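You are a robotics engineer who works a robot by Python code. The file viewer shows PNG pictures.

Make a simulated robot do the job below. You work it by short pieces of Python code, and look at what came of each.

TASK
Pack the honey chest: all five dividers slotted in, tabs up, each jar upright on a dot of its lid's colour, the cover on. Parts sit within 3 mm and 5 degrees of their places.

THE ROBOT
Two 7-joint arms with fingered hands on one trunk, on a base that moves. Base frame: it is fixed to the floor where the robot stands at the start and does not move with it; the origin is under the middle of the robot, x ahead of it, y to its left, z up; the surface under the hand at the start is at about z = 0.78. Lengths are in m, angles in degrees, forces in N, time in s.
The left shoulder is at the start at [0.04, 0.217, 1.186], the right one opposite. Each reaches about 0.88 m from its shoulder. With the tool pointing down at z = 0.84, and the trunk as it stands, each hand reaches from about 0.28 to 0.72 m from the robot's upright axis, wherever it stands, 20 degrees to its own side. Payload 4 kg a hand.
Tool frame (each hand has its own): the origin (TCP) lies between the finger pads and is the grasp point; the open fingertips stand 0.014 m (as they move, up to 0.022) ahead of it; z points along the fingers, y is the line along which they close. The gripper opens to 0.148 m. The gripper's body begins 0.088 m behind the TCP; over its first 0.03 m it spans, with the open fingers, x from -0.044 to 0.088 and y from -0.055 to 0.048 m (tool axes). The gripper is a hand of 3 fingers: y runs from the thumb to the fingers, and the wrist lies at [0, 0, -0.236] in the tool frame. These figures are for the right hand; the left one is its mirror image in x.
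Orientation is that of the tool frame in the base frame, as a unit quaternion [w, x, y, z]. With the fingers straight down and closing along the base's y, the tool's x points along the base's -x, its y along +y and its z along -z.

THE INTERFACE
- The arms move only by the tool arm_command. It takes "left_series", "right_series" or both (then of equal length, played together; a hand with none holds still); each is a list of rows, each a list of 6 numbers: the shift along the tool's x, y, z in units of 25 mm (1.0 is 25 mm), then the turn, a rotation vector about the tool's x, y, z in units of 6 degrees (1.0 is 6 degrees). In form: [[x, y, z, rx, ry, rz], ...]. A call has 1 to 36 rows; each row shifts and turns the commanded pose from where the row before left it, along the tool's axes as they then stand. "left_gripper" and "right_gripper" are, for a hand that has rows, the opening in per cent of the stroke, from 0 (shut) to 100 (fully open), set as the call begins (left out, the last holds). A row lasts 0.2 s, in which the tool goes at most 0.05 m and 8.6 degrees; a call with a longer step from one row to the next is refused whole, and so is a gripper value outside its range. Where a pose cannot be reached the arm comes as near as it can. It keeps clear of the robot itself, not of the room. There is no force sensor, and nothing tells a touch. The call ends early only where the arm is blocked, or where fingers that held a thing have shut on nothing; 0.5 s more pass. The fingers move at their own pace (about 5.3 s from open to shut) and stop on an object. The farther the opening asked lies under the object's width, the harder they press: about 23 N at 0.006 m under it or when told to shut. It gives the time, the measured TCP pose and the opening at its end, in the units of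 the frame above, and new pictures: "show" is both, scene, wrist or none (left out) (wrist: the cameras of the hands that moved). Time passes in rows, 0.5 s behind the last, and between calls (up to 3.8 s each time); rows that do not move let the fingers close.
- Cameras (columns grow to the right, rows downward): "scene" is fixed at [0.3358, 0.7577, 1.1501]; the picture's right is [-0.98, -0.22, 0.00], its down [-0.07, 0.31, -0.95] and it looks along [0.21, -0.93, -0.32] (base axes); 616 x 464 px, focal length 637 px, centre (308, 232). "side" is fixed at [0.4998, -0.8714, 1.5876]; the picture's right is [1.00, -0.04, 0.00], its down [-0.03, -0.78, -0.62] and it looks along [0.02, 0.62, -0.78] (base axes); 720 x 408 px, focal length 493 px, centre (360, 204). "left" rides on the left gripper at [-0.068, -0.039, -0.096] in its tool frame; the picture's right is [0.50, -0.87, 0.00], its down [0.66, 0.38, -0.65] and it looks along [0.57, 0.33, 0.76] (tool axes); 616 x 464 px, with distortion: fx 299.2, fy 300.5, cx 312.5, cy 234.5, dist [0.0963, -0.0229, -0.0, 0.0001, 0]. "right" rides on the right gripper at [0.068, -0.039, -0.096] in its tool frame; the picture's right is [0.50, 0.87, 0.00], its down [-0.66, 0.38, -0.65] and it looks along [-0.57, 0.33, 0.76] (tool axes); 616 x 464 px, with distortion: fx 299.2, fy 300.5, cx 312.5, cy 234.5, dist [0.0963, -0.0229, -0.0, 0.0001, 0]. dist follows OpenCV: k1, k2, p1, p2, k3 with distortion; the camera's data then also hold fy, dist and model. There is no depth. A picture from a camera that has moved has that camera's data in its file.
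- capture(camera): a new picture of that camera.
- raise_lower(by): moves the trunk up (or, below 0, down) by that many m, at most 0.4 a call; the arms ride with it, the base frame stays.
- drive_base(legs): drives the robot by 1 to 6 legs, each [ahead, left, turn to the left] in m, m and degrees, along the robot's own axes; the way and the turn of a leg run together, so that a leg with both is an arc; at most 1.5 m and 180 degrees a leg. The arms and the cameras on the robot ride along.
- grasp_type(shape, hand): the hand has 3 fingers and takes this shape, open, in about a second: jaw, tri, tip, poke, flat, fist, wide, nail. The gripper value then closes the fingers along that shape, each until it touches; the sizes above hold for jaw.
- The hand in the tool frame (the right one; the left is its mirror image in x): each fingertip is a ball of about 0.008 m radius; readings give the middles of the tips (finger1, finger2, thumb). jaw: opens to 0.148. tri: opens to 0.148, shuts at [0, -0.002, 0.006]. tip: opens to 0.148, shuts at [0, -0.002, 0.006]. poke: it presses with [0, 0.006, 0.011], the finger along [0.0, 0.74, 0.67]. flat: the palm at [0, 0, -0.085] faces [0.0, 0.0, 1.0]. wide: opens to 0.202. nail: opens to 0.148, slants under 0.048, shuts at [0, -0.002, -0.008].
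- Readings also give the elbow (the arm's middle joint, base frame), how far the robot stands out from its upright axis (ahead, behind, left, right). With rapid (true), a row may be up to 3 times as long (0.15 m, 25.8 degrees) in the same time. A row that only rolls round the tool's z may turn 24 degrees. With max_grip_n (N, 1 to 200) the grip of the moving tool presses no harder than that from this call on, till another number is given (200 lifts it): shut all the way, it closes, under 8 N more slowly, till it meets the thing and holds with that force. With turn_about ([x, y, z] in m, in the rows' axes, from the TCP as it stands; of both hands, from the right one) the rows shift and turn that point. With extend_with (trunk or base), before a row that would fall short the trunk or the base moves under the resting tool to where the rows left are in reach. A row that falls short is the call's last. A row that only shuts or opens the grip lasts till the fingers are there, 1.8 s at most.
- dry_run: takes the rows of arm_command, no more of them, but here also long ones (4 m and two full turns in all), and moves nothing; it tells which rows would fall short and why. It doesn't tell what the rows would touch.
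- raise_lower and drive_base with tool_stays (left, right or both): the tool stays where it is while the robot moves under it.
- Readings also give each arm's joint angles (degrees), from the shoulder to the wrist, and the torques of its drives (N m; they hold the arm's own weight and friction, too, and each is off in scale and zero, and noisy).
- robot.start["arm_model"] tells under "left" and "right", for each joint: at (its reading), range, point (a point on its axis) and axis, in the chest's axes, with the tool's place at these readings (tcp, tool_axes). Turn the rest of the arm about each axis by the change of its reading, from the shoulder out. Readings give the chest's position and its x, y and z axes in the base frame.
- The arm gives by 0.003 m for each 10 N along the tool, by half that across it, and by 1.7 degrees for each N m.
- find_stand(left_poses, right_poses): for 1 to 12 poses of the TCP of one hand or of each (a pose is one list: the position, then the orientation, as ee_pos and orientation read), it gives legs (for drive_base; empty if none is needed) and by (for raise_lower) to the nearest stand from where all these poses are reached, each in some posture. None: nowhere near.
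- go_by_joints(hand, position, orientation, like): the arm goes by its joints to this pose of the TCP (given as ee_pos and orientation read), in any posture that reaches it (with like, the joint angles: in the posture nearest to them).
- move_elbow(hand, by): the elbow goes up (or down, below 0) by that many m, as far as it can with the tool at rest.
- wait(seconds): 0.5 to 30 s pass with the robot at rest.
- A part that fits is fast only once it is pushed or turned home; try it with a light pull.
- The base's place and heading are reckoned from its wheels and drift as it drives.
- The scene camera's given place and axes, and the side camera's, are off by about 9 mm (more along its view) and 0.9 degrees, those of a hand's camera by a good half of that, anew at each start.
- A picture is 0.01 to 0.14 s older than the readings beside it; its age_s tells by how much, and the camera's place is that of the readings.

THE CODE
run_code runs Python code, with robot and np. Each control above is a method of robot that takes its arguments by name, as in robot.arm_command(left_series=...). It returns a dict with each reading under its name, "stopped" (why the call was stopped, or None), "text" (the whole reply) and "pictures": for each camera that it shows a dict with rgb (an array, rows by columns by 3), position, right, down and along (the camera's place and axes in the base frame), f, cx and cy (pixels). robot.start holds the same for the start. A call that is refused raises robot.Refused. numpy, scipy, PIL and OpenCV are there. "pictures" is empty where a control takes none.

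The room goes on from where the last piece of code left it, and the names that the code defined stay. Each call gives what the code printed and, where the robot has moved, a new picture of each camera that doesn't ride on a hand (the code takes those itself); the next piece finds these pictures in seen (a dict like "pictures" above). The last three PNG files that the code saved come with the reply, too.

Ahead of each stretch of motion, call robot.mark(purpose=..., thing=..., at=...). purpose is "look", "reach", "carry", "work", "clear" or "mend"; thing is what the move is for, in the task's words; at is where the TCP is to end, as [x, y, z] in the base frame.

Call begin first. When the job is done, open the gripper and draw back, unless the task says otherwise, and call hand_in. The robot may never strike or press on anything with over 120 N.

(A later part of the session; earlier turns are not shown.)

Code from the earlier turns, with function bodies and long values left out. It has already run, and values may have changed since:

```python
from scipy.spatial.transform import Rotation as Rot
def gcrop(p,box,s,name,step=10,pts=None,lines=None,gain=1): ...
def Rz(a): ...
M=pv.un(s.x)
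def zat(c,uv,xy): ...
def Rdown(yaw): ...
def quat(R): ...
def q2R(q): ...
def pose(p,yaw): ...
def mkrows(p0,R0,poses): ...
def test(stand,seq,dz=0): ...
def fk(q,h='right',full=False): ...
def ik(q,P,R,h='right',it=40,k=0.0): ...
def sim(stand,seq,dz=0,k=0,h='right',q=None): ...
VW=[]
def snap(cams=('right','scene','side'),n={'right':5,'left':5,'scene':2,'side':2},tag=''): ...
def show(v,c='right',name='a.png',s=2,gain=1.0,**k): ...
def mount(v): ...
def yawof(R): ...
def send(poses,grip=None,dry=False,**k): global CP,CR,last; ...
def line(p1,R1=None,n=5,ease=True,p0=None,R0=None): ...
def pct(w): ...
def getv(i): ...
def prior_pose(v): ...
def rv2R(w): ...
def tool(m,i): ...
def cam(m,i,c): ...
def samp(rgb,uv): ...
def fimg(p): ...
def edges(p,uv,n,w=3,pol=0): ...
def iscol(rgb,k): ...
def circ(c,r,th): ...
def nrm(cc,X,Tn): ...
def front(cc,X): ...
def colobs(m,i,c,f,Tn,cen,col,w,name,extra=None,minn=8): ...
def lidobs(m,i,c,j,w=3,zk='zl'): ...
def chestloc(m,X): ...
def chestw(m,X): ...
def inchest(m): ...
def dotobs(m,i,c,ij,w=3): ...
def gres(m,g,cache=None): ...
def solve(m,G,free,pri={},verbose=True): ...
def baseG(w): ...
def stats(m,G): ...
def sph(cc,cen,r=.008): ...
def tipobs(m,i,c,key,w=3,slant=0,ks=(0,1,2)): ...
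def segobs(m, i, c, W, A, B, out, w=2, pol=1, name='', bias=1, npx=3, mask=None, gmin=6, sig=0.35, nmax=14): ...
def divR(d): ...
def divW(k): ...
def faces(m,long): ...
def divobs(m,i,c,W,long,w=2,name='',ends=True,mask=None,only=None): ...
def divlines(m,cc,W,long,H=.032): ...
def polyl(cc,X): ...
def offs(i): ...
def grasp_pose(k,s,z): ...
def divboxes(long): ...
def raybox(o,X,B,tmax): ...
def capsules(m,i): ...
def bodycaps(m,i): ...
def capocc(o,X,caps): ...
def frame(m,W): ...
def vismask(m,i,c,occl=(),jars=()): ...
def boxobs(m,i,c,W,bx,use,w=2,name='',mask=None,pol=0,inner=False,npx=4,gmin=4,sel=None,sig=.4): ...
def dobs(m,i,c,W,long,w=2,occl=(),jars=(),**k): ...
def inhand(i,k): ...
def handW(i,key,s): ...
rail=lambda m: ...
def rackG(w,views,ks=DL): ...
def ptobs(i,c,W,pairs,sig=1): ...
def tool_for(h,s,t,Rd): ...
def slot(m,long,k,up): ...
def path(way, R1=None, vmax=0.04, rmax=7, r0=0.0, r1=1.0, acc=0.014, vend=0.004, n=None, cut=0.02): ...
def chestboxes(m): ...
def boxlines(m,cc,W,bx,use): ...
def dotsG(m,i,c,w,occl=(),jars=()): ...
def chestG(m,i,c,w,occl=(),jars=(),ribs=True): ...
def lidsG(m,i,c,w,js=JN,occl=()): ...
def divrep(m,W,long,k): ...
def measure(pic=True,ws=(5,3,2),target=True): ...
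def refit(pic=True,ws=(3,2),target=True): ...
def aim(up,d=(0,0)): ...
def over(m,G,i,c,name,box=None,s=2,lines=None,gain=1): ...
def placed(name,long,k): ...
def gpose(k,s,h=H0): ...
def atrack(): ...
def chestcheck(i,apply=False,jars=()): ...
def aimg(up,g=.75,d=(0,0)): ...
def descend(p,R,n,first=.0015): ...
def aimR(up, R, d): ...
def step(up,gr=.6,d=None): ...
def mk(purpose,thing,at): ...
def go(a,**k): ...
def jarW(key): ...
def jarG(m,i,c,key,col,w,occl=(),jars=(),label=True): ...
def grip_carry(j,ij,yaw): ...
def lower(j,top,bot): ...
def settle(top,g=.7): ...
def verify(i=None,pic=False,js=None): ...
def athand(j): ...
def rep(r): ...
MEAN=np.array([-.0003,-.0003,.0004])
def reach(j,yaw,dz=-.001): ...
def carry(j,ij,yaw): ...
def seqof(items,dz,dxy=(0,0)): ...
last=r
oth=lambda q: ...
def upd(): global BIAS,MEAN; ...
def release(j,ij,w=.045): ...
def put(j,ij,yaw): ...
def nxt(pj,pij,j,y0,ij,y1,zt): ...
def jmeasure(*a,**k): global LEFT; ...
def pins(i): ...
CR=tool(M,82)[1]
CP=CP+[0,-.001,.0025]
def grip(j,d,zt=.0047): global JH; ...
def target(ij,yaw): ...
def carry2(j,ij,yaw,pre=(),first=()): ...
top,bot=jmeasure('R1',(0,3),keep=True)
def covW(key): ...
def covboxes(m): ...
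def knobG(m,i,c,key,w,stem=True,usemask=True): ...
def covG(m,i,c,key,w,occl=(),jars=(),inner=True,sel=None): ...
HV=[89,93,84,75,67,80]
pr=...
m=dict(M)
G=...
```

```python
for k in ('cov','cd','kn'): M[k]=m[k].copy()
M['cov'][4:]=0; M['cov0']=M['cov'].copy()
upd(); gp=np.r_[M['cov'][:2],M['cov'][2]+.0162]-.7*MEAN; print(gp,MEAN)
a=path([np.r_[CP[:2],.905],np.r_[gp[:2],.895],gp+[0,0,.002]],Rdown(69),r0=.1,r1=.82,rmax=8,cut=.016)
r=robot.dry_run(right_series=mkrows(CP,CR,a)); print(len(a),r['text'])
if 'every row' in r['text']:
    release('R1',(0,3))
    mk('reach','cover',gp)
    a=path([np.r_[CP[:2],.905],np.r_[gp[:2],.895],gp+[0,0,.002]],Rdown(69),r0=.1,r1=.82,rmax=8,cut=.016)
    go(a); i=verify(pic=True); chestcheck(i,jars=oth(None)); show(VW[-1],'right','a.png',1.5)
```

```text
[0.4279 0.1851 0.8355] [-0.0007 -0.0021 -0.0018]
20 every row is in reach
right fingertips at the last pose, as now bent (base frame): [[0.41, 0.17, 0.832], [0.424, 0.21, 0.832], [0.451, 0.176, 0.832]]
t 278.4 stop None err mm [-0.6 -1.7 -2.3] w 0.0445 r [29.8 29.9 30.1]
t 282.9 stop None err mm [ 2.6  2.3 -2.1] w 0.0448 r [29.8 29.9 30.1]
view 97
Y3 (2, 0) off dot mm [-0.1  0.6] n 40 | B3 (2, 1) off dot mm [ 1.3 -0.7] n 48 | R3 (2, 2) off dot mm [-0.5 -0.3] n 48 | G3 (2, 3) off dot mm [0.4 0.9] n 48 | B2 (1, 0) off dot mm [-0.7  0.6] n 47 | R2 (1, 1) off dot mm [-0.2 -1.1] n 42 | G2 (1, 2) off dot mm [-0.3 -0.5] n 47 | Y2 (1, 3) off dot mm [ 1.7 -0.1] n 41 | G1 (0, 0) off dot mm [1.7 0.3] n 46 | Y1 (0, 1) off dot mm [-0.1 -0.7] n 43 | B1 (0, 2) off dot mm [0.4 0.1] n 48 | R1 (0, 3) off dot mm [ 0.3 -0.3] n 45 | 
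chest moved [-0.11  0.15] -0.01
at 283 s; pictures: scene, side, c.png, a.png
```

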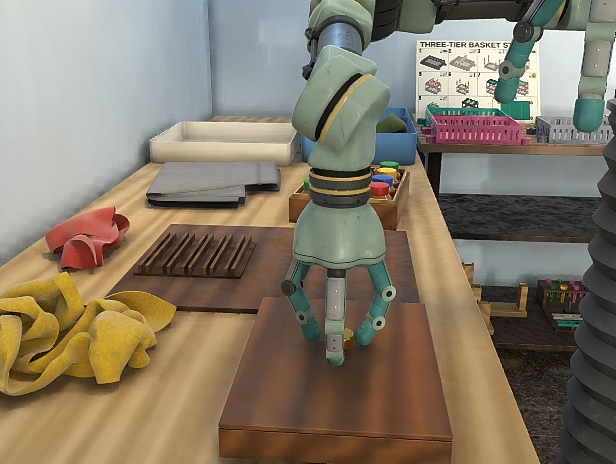

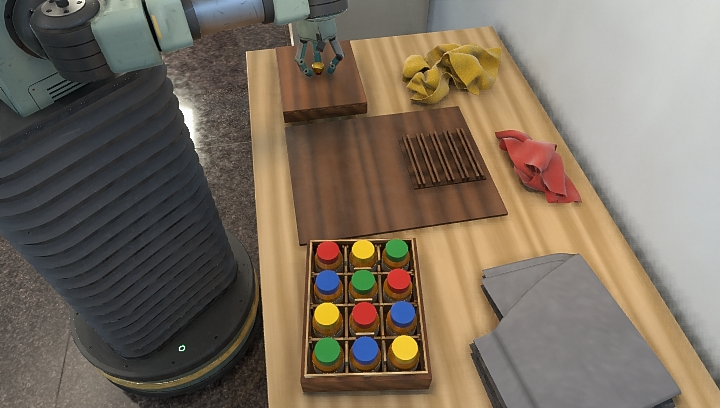

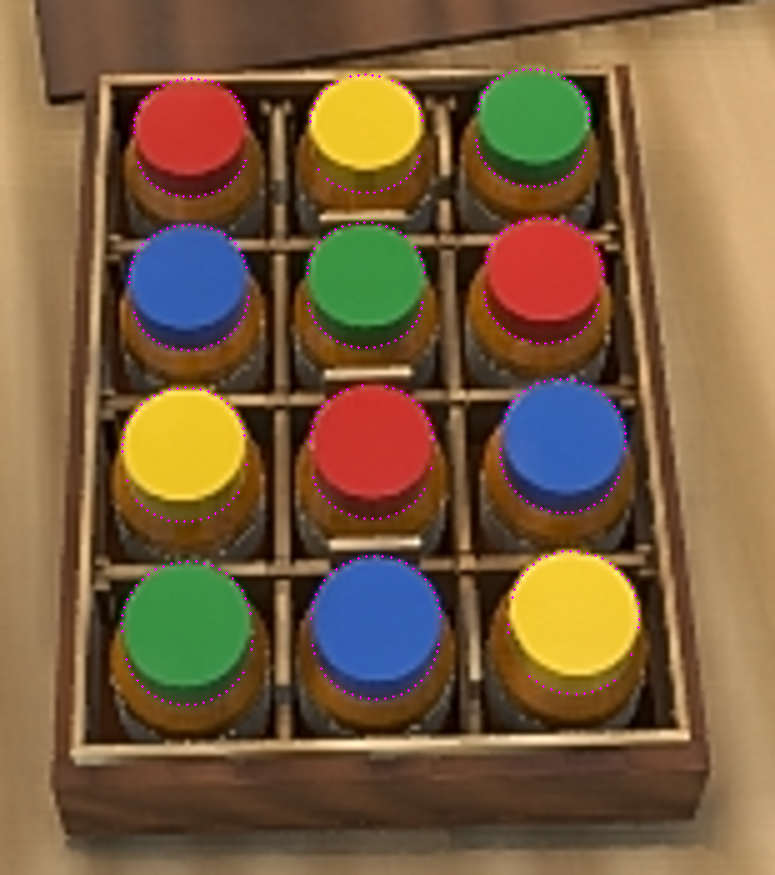

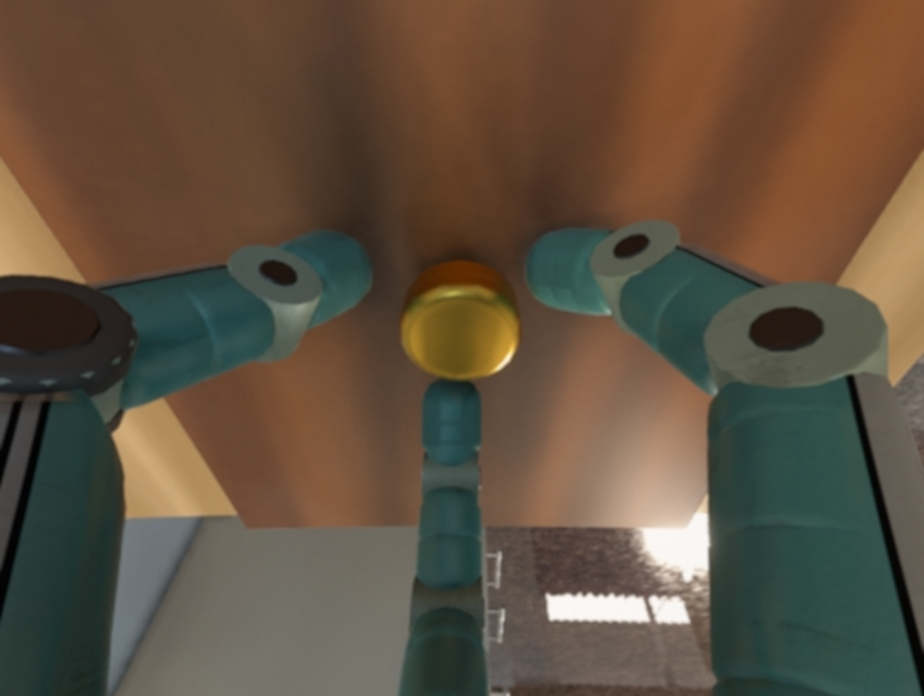

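```python
i=97; HV=[89,93,84,75,80,97]
pr={'cov':(M['cov'].copy(),np.array([.01,.01,.005,.05,.002,.002])),'cd':(M['cd'].copy(),np.array([.003,.003,.004,.0003])),'kn':(M['kn'].copy(),np.array([.002,.003,.003,.002,.0005])),'v97':(np.zeros(6),np.array([.002,.002,.001,.003,.003,.003]))}
m=dict(M)
for k in HV: m[f'v{k}']=m.get(f'v{k}',np.zeros(6)).copy()
for w in (6,4,2,2):
    G=[]
    for k,c in [(96,'scene'),(92,'side')]+[(k,'right') for k in HV]:
        ww=w if k==97 else 2
        G+=covG(m,k,c,'cov',ww)+knobG(m,k,c,'cov',ww)
    for g in G: g['c0']=max(.6,w/4)
    solve(m,G,['cov','cd','kn']+[f'v{k}' for k in HV],pr,verbose=False)
sd=solve(m,G,['cov','cd','kn']+[f'v{k}' for k in HV],pr); stats(m,G)
over(m,G,97,'right','c.png',s=2)
p,R=tool(m,97); print('cover top centre in tool',(R.T@(m['cov'][:3]-p)*1e3).round(1),'world',((m['cov'][:3]-p)*1e3).round(1),'offs',((p-CP)*1e3).round(1),np.degrees(Rot.from_matrix(R@CR.T).as_rotvec()).round(2)); print(last['right_joint angles'],last['right_elbow'])
```

```text
cost 72.68321314233086 607
cov [ 0.4275  0.1837  0.818   0.1633 -0.0011 -0.0009] ± [0.0001 0.0002 0.0002 0.0011 0.0009 0.0011]
cd [0.1011 0.1322 0.0357 0.0008] ± [0.0001 0.0003 0.0003 0.0003]
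kn [0.0145 0.0121 0.0236 0.0075 0.0007] ± [0.0001 0.0002 0.0002 0.0002 0.0002]
v89 [ 0.0004 -0.0006  0.0001  0.0001  0.      0.0003] ± [0.0003 0.0005 0.0003 0.001  0.0012 0.0014]
v93 [ 0.0002 -0.0008  0.0003  0.0007 -0.0003 -0.0007] ± [0.0003 0.0004 0.0003 0.0009 0.0011 0.0014]
v84 [ 0.0004 -0.0007 -0.0004 -0.0011 -0.0003 -0.0004] ± [0.0004 0.0006 0.0003 0.0009 0.0012 0.0013]
v75 [ 0.0006  0.0006  0.0005  0.0009  0.0001 -0.0013] ± [0.0003 0.0004 0.0003 0.001  0.0012 0.0013]
v80 [ 0.0001 -0.0012 -0.0007 -0.0017 -0.0004  0.0001] ± [0.0004 0.0005 0.0003 0.0009 0.0012 0.0014]
v97 [-0.      0.0001  0.0006 -0.0001 -0.0003 -0.0004] ± [0.0001 0.0003 0.0003 0.0017 0.0017 0.0023]
(96, 'scene') 100 mad 0.19
(92, 'side') 97 mad 0.21
(89, 'right') 52 mad 0.15
(93, 'right') 67 mad 0.16
(84, 'right') 61 mad 0.19
(75, 'right') 75 mad 0.16
(80, 'right') 64 mad 0.11
(97, 'right') 40 mad 0.27
cover top centre in tool [ 3.8  1.7 18.1] world [ -2.9  -2.9 -18.1] offs [ 2.4  1.4 -1.4] [ 0.06  0.1  -0.01]
[91.1, 29.7, -112.4, 83.9, -109.7, 80.7, 100.7] [0.4533, -0.0748, 1.1747]
at 283 s; pictures: c.png
```

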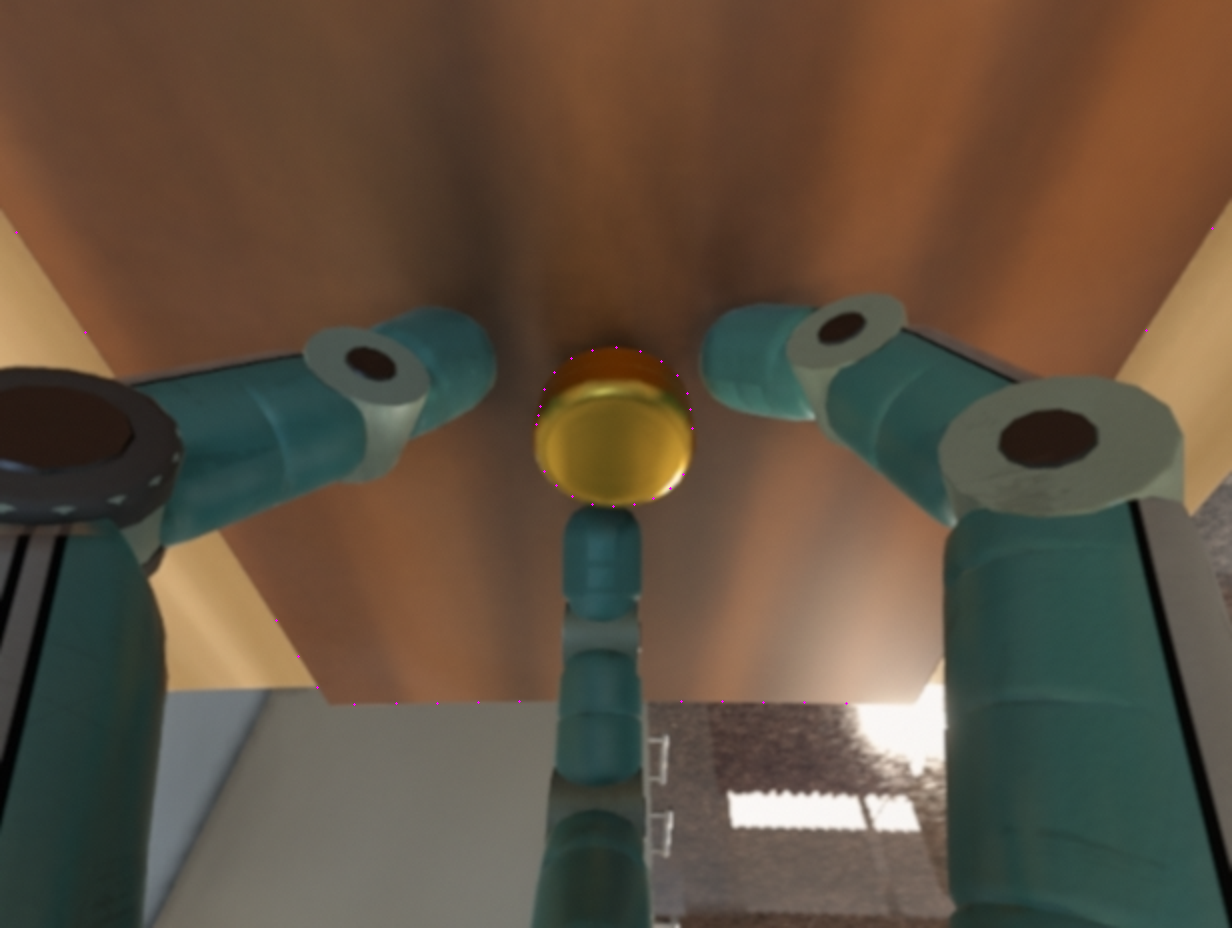

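```python
for k in ('cov','cd','kn','v97'): M[k]=m[k].copy()
def inhand(i,guess=None,key='ch',ws=(6,3,2),tilt=.03,pic=None):
    # cover pose from the hand camera alone
    mm=dict(M); p,R=tool(mm,i)
    if guess is None: mm[key]=M['cov'].copy()
    else: mm[key]=pose6(p+R@guess[0],R@guess[1])
    pr={key:(mm[key].copy(),np.array([.004,.004,.003,.03,tilt,tilt]))}
    for w in ws:
        G=covG(mm,i,'right',key,w)+knobG(mm,i,'right',key,w)
        for g in G: g['c0']=max(.6,w/4)
        sd=solve(mm,G,[key],pr,verbose=False)
    t,Rc=frame(mm,covW(key)); H=(R.T@(t-p),R.T@Rc)
    print('cover in tool',(H[0]*1e3).round(1),'pose',mm[key][:3],np.degrees(mm[key][3:]).round(2),'sd',(sd[key][:3]*1e3).round(1),np.degrees(sd[key][3:]).round(2),'mad %.2f'%np.median(np.abs(np.concatenate([gres(mm,g) for g in G]))))
    if pic: over(mm,G,i,'right',pic,s=1.7)
    return H
def pose6(t,R):
    z=R[:,2]; rv=np.cross([0,0,1],z); rv*=np.arcsin(np.linalg.norm(rv))/max(1e-9,np.linalg.norm(rv)); R0=rv2R(rv).T@R
    return np.r_[t,np.arctan2(R0[1,0],R0[0,0]),rv[:2]]
q=CP+CR@np.array([.0034,.0007,.0027])
go(line(q,n=2,ease=False),grip=pct(.036))
snap(n={'right':4,'scene':2,'side':1}); H=inhand(len(VW)-1,tilt=.003,pic='a.png')
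gcrop(VW[-1]['scene'],(290,295,390,375),10,'b.png',10)
```

```text
t 283.9 stop None err mm [ 1.2 -0.4 -0.4] w 0.0362 r [23.5 24.  25.3]
view 98
cover in tool [-0.7 -0.8 16.4] pose [0.4282 0.1821 0.8174] [ 9.27 -0.05 -0.03] sd [0.1 0.2 0.2] [0.23 0.09 0.1 ] mad 0.36
at 284 s; pictures: scene, side, a.png, b.png
```

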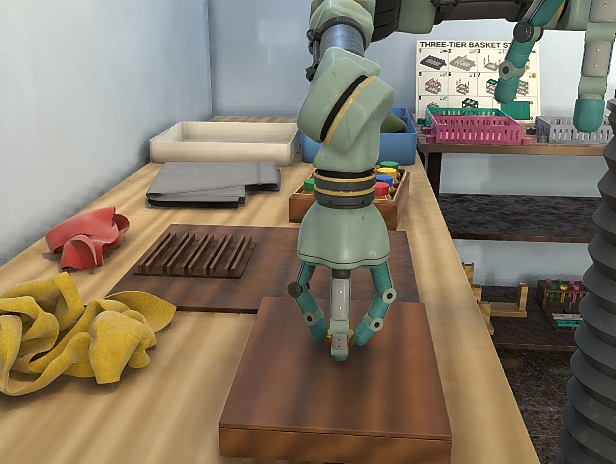

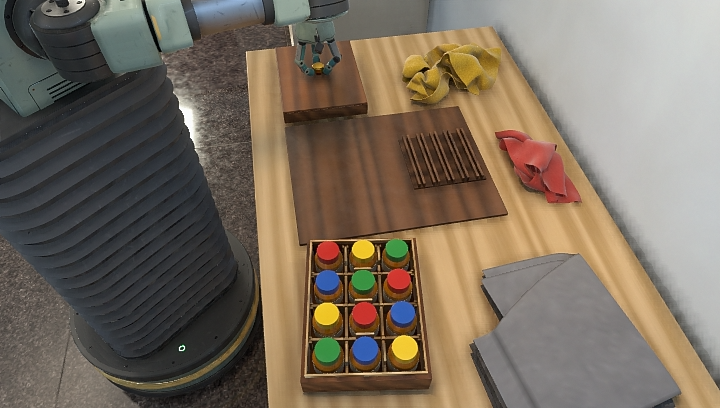

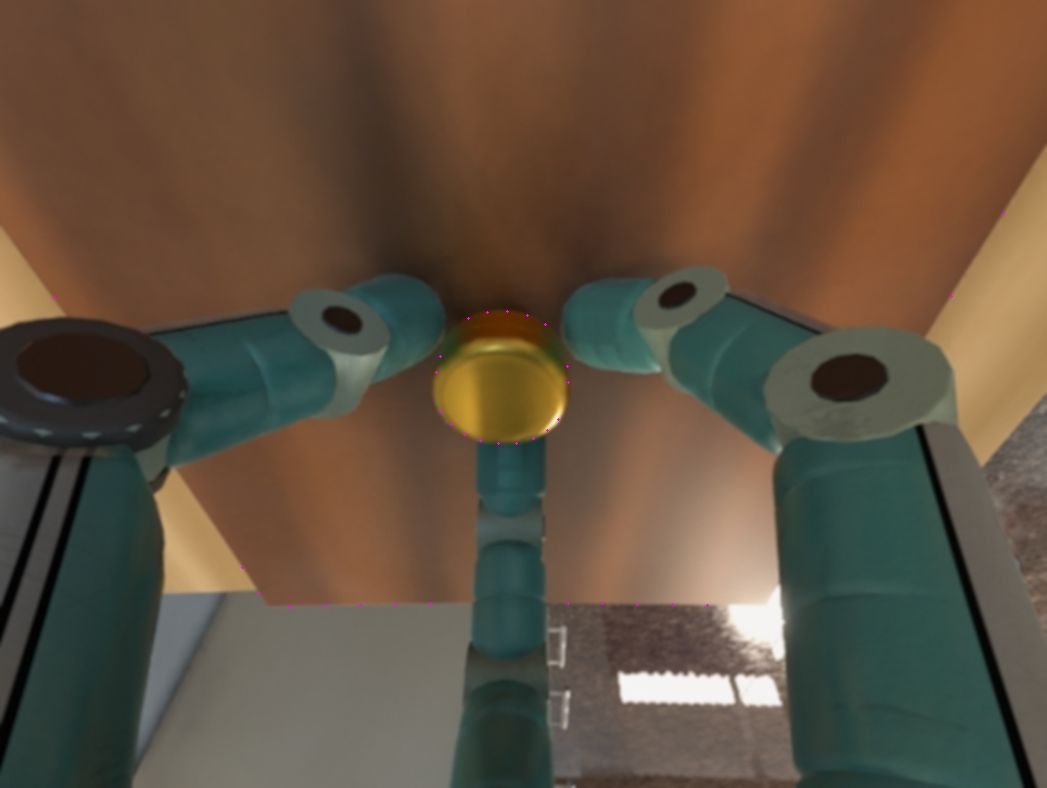

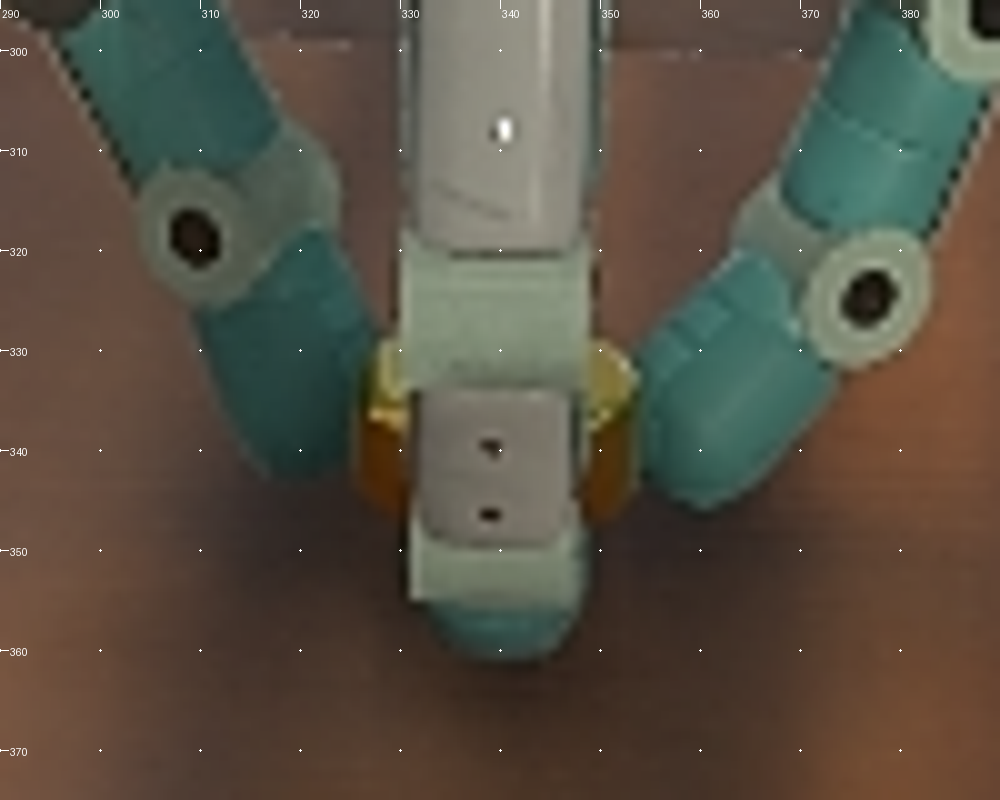

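```python
q=CP+CR@np.array([0,-.0005,.0016])
r=send([(q,CR)]*8,grip=0,max_grip_n=200)
snap(n={'right':4,'scene':2,'side':1}); H=inhand(len(VW)-1,tilt=.01,pic='a.png')
gcrop(VW[-1]['scene'],(290,295,390,375),10,'b.png',10); print(last['right_fingertips'],last['right_joint torques'])
```

```text
t 286.0 stop None err mm [ 0.6  1.3 -2.8] w 0.0234 r [19.  18.8 18.2]
view 99
cover in tool [-0.2  0.2 12.4] pose [0.4271 0.1831 0.8188] [ 9.5  -0.1   0.32] sd [0.1 0.2 0.2] [0.2  0.09 0.1 ] mad 0.19
[[0.0158, 0.0106, 0.0053], [-0.0164, 0.0091, 0.0043], [-0.0009, -0.0182, 0.0048]] [21.25, -0.75, 6.67, 0.08, -0.01, -0.13, 0.0]
at 286 s; pictures: scene, side, a.png, b.png
```

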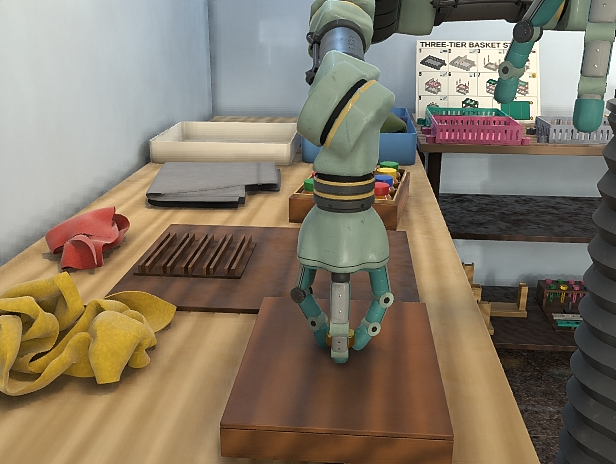

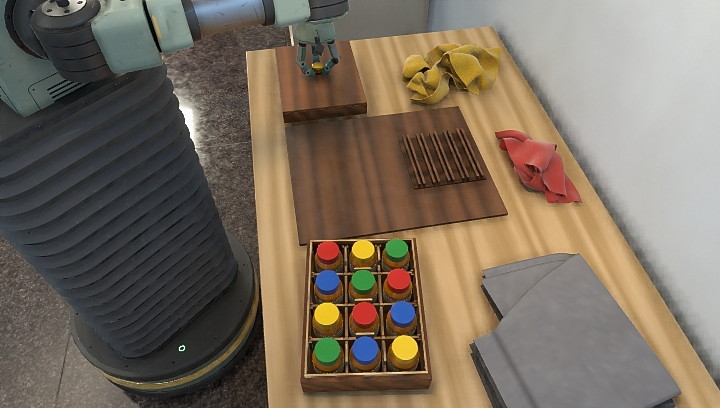

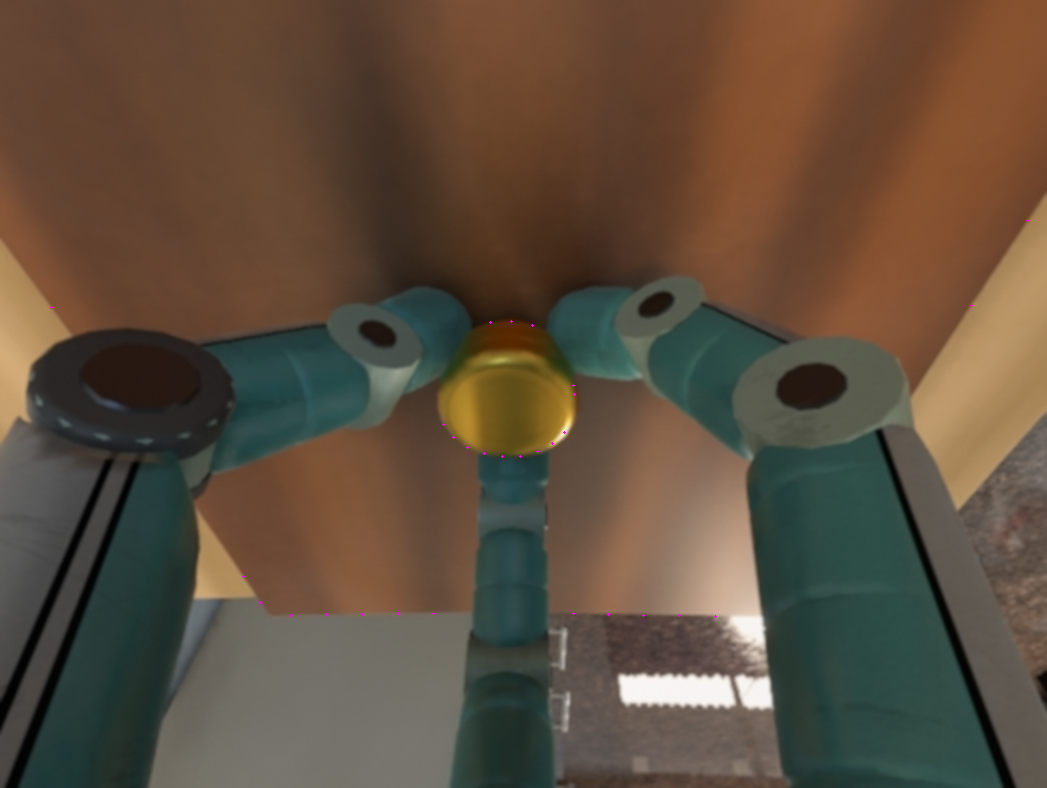

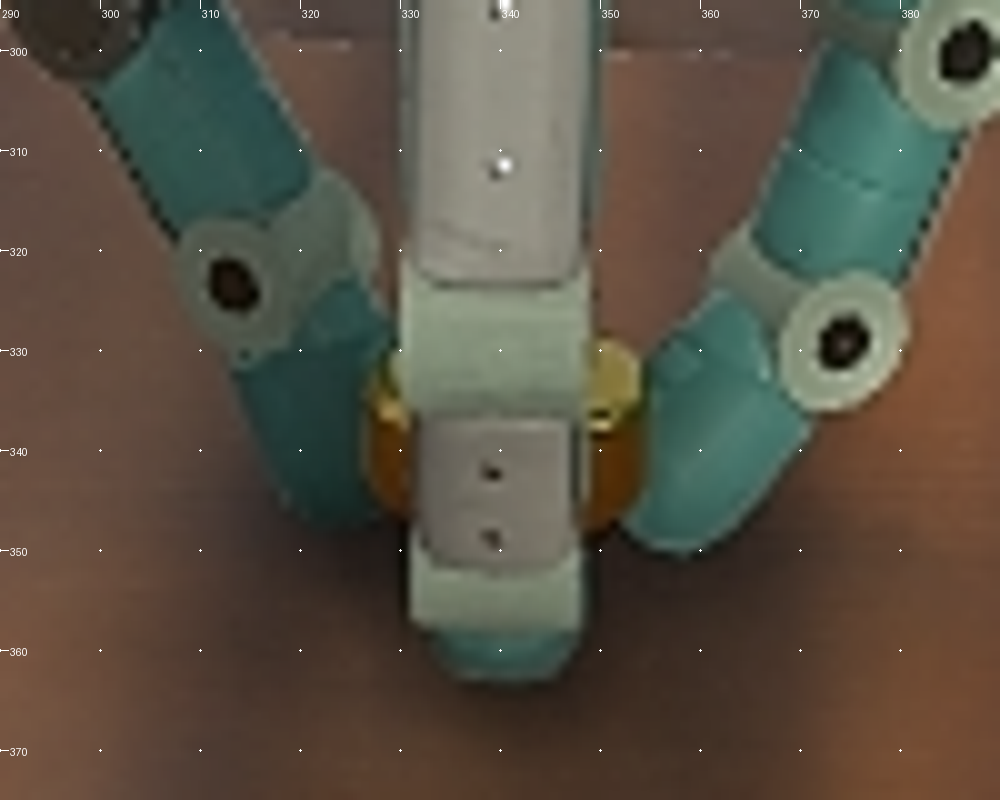

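```python
def cmeasure(pic=True,ws=(4,2.5,1.5),n={'right':4,'scene':3,'side':3},i=None,occl=None,tilt=.02):
    global H
    if i is None: snap(n=n); i=len(VW)-1
    M[f'v{i}']=np.zeros(6); p,R=tool(M,i); M['cov']=pose6(p+R@H[0],R@H[1])
    pr={'cov':(M['cov'].copy(),np.array([.003,.003,.003,.02,tilt,tilt]))}
    for w in ws:
        G=covG(M,i,'right','cov',w)+knobG(M,i,'right','cov',w)+covG(M,i,'scene','cov',min(w,3))+covG(M,i,'side','cov',min(w,2.5))
        for g in G: g['c0']=max(.6,w/4)
        sd=solve(M,G,['cov',f'v{i}'],pr,verbose=False)
    p,R=tool(M,i); t,Rc=frame(M,covW('cov')); H=(R.T@(t-p),R.T@Rc)
    print('cover',M['cov'][:3],'yaw,tilt',np.degrees(M['cov'][3:]).round(2),'sd',(sd['cov'][:3]*1e3).round(2),np.degrees(sd['cov'][3:]).round(2),'in tool',(H[0]*1e3).round(1),'v',(M[f'v{i}'][:3]*1e3).round(1),'offs',((p-CP)*1e3).round(1),np.degrees(Rot.from_matrix(R@CR.T).as_rotvec()).round(2)); stats(M,G)
    return i,G
ZSEAT=M['chest'][2]+.039+.0345
mk('carry','cover',np.r_[M['chest'][:2],ZSEAT+.0125])
go([(CP+[0,0,z],CR) for z in (.0015,.005,.011,.018,.024)])
i,G=cmeasure()
over(M,G,i,'scene','a.png',(205,260,465,464),4)
```

```text
t 287.6 stop None err mm [ 2.1  0.4 -0.8] w 0.0234 r [19.  18.8 18.2]
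view 100
cover [0.4273 0.1826 0.8442] yaw,tilt [ 9.32 -0.03  0.43] sd [0.15 0.33 0.22] [0.07 0.09 0.11] in tool [-0.1  0.4 12.3] v [-0.2 -0.4  0.3] offs [ 1.1  0.3 -0.6] [ 0.15  0.04 -0.08]
(100, 'right') 26 mad 0.21
(100, 'scene') 74 mad 0.21
(100, 'side') 59 mad 0.14
at 288 s; pictures: scene, side, a.png
```

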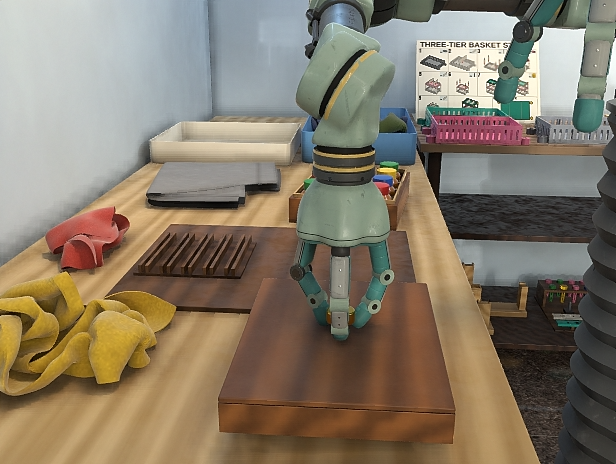

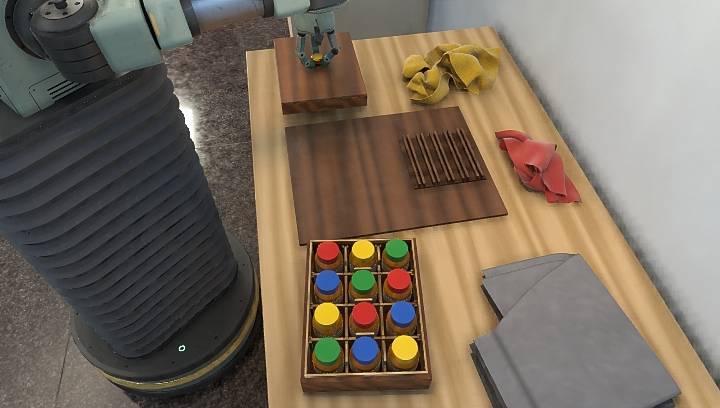

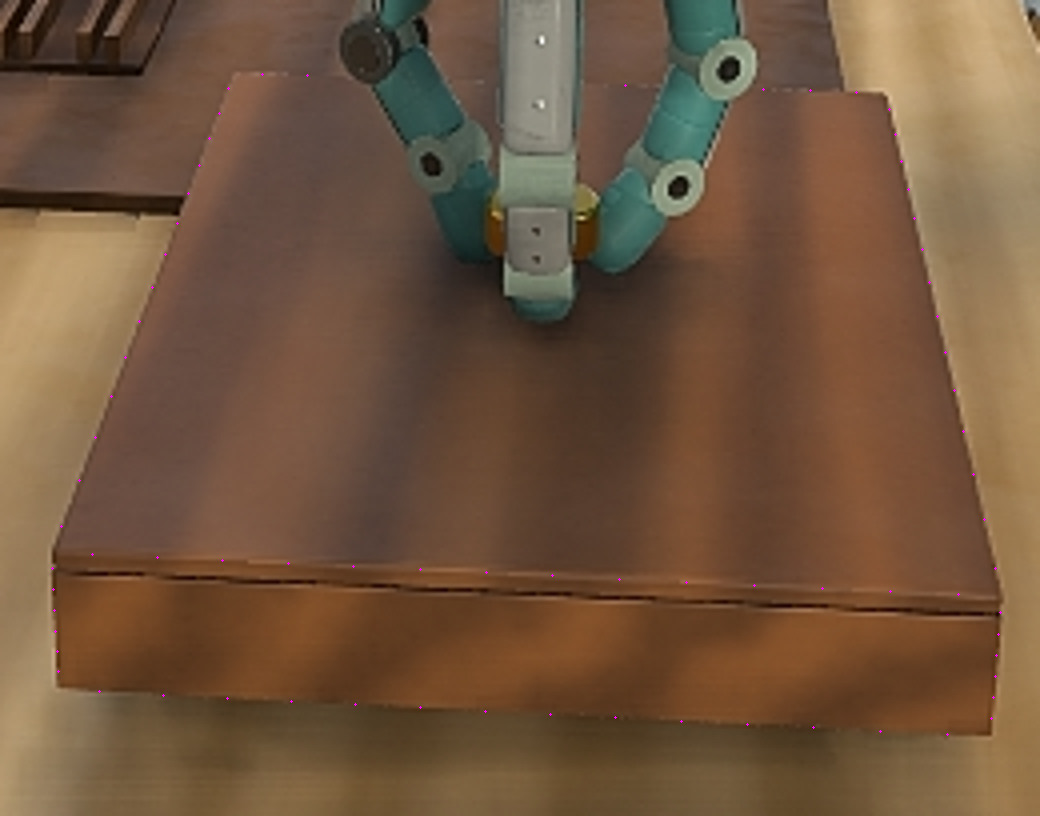

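```python
def covtarget(ztop):
    Rc=Rz(M['chest'][3]); R=Rc@H[1].T; p=np.r_[M['chest'][:2],ztop]-R@H[0]; return p,R
ZH=M['chest'][2]+.0482+.035+.006
p,R=covtarget(ZH); p=p+[.0003,.0012,.0012]; print(p,yawof(R))
a=path([np.array([.478,-.14,.928]),np.r_[p[:2],.928],p],R,vmax=.03,acc=.004,r0=.05,r1=.8,cut=.012,rmax=3,vend=.002)
print(len(a)); go(a)
i,G=cmeasure()
over(M,G,i,'scene','a.png',(270,135,430,235),7); over(M,G,i,'side','b.png',(285,210,450,405),5); over(M,G,i,'right','c.png',s=1.7)
print(last['right_joint angles'],last['right_elbow'])
```

```text
[ 0.5297 -0.4661  0.8931] 60.204401582331144
32
t 294.5 stop None err mm [-0.  -2.  -1.6] w 0.0235 r [18.5 19.2 18.2]
view 101
cover [ 0.5297 -0.4674  0.8794] yaw,tilt [-0.19  0.23  0.27] sd [0.18 0.28 0.26] [0.1  0.1  0.12] in tool [-0.1  0.2 12. ] v [ 0.2 -0.3 -0.1] offs [-0.  -1.5 -1.7] [-0.16  0.14 -0.09]
(101, 'right') 26 mad 0.22
(101, 'scene') 58 mad 0.13
(101, 'side') 58 mad 0.18
[106.0, 122.0, -103.4, 97.1, -134.3, 110.7, 19.2] [0.258, -0.5579, 1.1311]
at 295 s; pictures: scene, side, a.png, b.png, c.png
```

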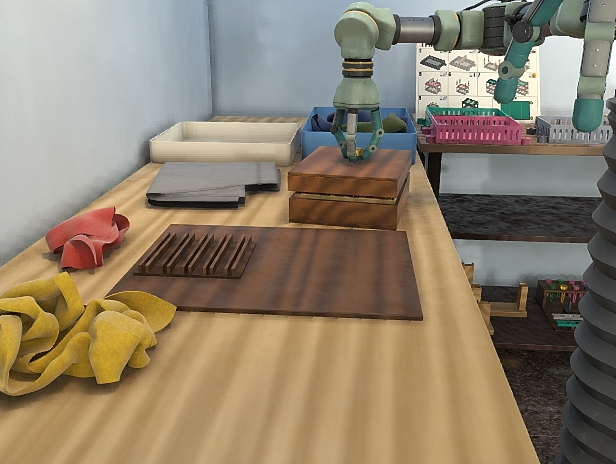

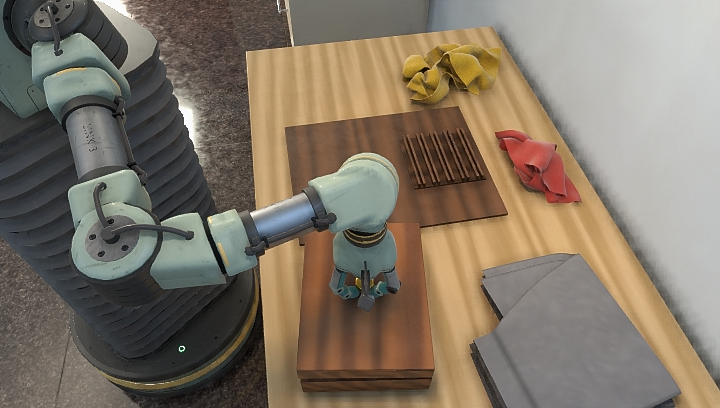

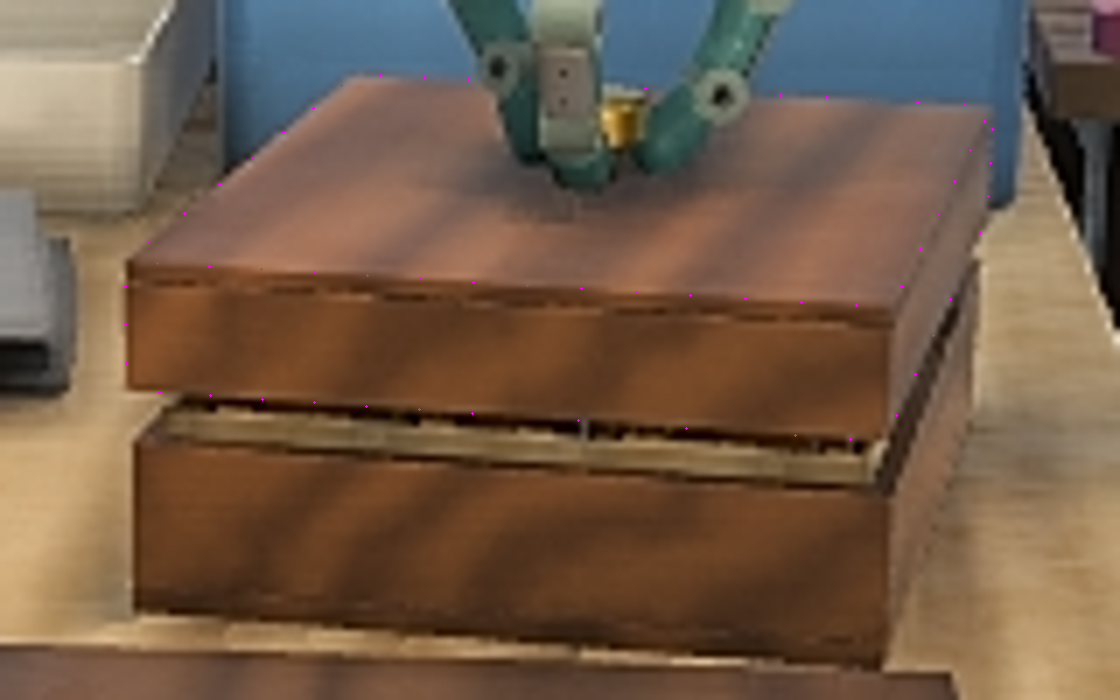

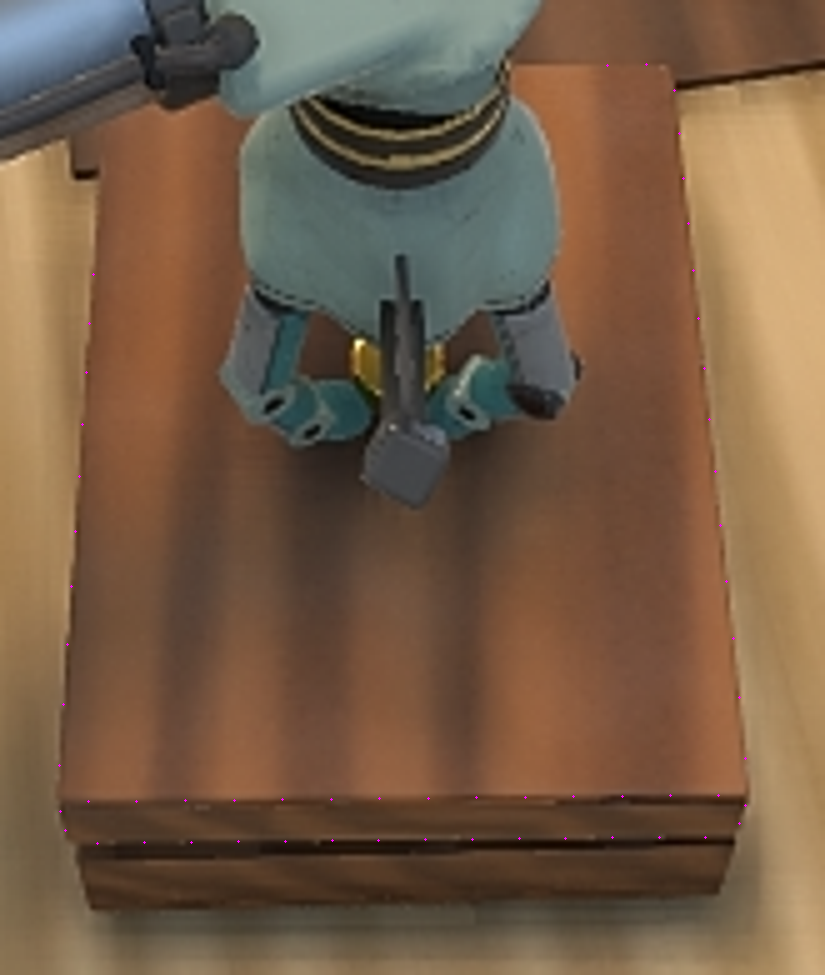

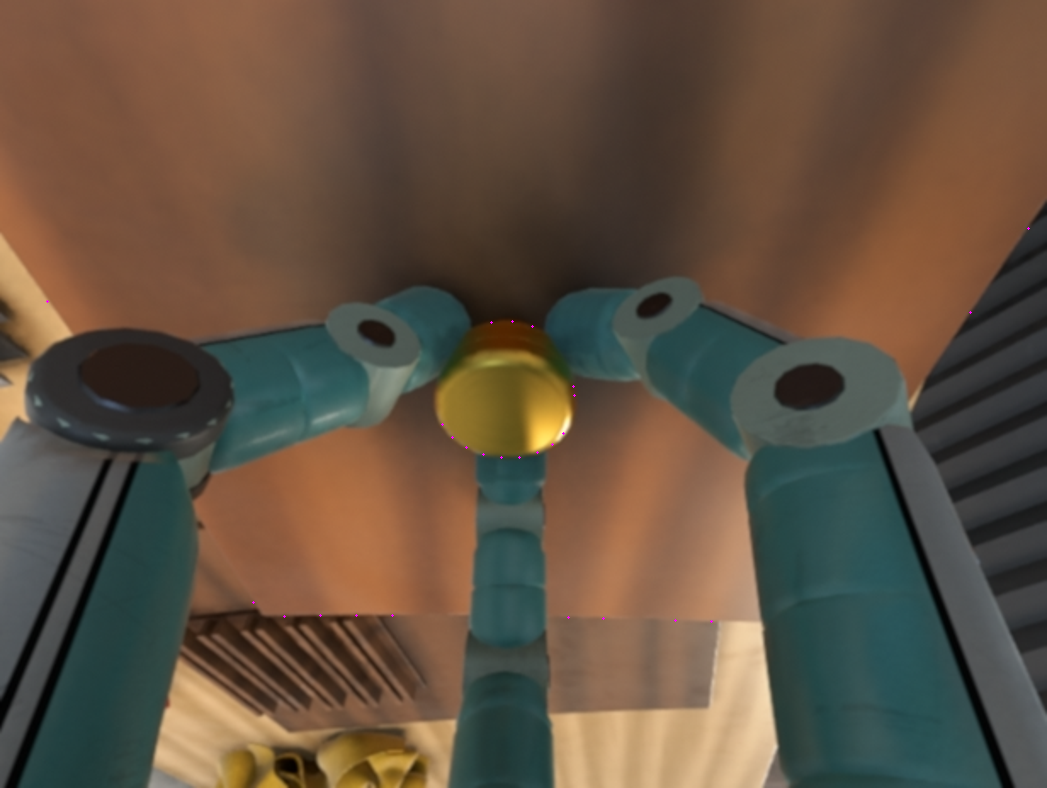

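```python
def obox(m):
    hx,hy,h,b=m['od']; return np.array([[[-hx,-hy,-h],[hx,hy,0]]]),b
m=dict(M); m['ob']=np.r_[M['chest'][:2],M['chest'][2]+.039,M['chest'][3],0,0]; m['od']=np.array([.101,.132,.046,.0007])
pr={'ob':(m['ob'].copy(),np.array([.003,.003,.0007,.02,.001,.001])),'od':(m['od'].copy(),np.array([.002,.002,.003,.0001]))}
for w in (2,1.5,1.2):
    G=[]
    for k,c in [(97,'side'),(89,'side'),(96,'scene'),(88,'scene')]:
        G+=boxobs(m,k,c,covW('ob'),obox,[0],w,'ob',vismask(m,k,c,[(chestw,lambda m:(chestboxes(m)[0][:4]+np.array([[.002,.002,.002],[-.002,-.002,-.002]]),0))],oth(None)),npx=5)
    solve(m,G,['ob','od'],pr,verbose=False)
solve(m,G,['ob','od'],pr); stats(m,G); print(np.degrees(m['ob'][3]))
over(m,G,96,'scene','a.png',(270,135,430,235),7); over(m,G,97,'side','b.png',(285,210,450,405),5)
for k in range(2): cmeasure(n={'right':5,'scene':5,'side':5})
```

```text
cost 5.985803417461044 163
ob [ 0.5292 -0.4671  0.8296  0.0114 -0.0001 -0.    ] ± [0.0002 0.0007 0.0006 0.0017 0.001  0.001 ]
od [0.1014 0.1321 0.0471 0.0007] ± [0.0002 0.0009 0.0008 0.0001]
(97, 'side') 46 mad 0.11
(89, 'side') 46 mad 0.11
(96, 'scene') 30 mad 0.15
(88, 'scene') 31 mad 0.14
0.655158972778724
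view 102
cover [ 0.5297 -0.4674  0.8794] yaw,tilt [-0.2   0.24  0.28] sd [0.18 0.28 0.26] [0.1  0.1  0.12] in tool [-0.1  0.2 12. ] v [ 0.2 -0.3 -0.1] offs [-0.  -1.5 -1.7] [-0.15  0.14 -0.09]
(102, 'right') 25 mad 0.21
(102, 'scene') 57 mad 0.12
(102, 'side') 58 mad 0.18
view 103
cover [ 0.5297 -0.4674  0.8794] yaw,tilt [-0.21  0.26  0.25] sd [0.18 0.28 0.26] [0.1  0.1  0.11] in tool [-0.2  0.3 12.1] v [ 0.3 -0.4 -0. ] offs [ 0.1 -1.6 -1.6] [-0.16  0.14 -0.08]
(103, 'right') 26 mad 0.18
(103, 'scene') 58 mad 0.13
(103, 'side') 58 mad 0.18
at 295 s; pictures: a.png, b.png
```

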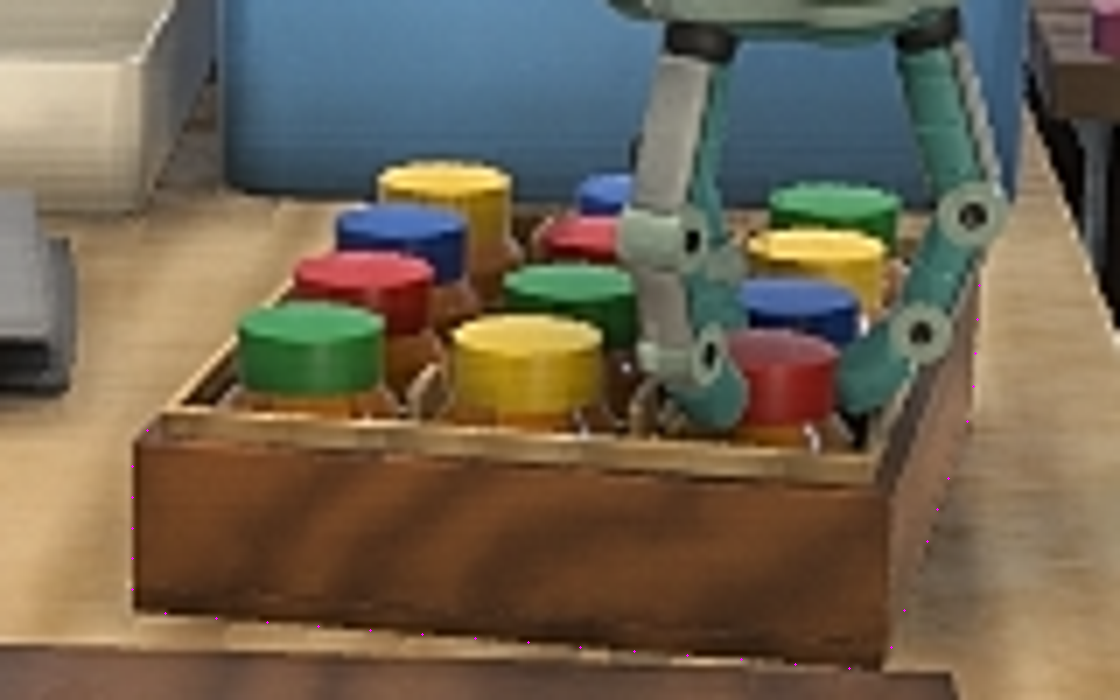

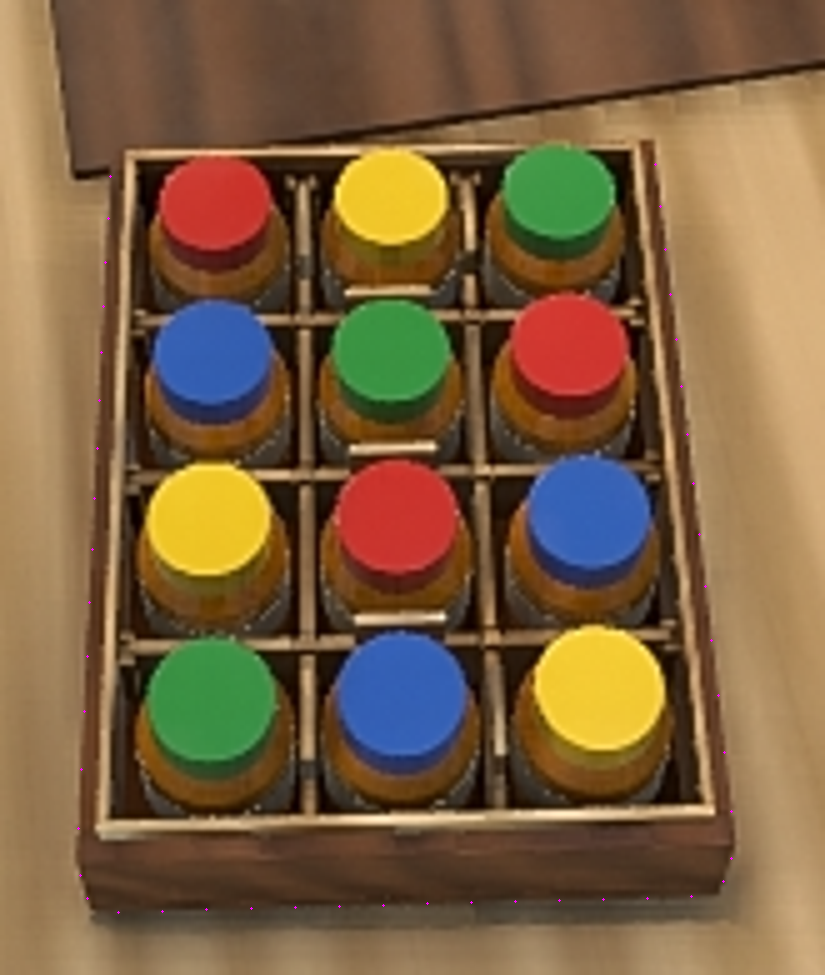

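```python
TY=np.radians(.62)
def covcorr(ztop,g=1.,gt=.8):
    q=M['cov']; dR=Rz(g*(TY-q[3]))@rv2R(-gt*np.r_[q[4:6],0])
    p,R=tool(M,len(VW)-1); b=covW('cov')(M,np.array([0,0,-.035])); b2=p+dR@(b-p)
    e=np.r_[M['chest'][:2],ztop-.035]-b2
    return CP+e*[g,g,1],dR@CR
p,R=covcorr(.8760); print((p-CP)*1e3)
go(line(p,R,4))
i,G=cmeasure(ws=(3,2,1.5))
```

```text
[-0.4514  0.3828 -3.3857]
t 296.3 stop None err mm [ 0.5  0.2 -2.4] w 0.0233 r [18.5 17.7 19.4]
view 104
cover [ 0.5294 -0.4663  0.8755] yaw,tilt [ 0.94  0.37 -0.07] sd [0.18 0.28 0.26] [0.1  0.11 0.14] in tool [ 0.2 -0.  11.6] v [ 0.8 -0.5  0. ] offs [ 0.  -0.5 -2.6] [0.21 0.15 0.1 ]
(104, 'right') 27 mad 0.32
(104, 'scene') 59 mad 0.10
(104, 'side') 58 mad 0.16
at 296 s; pictures: scene, side
```

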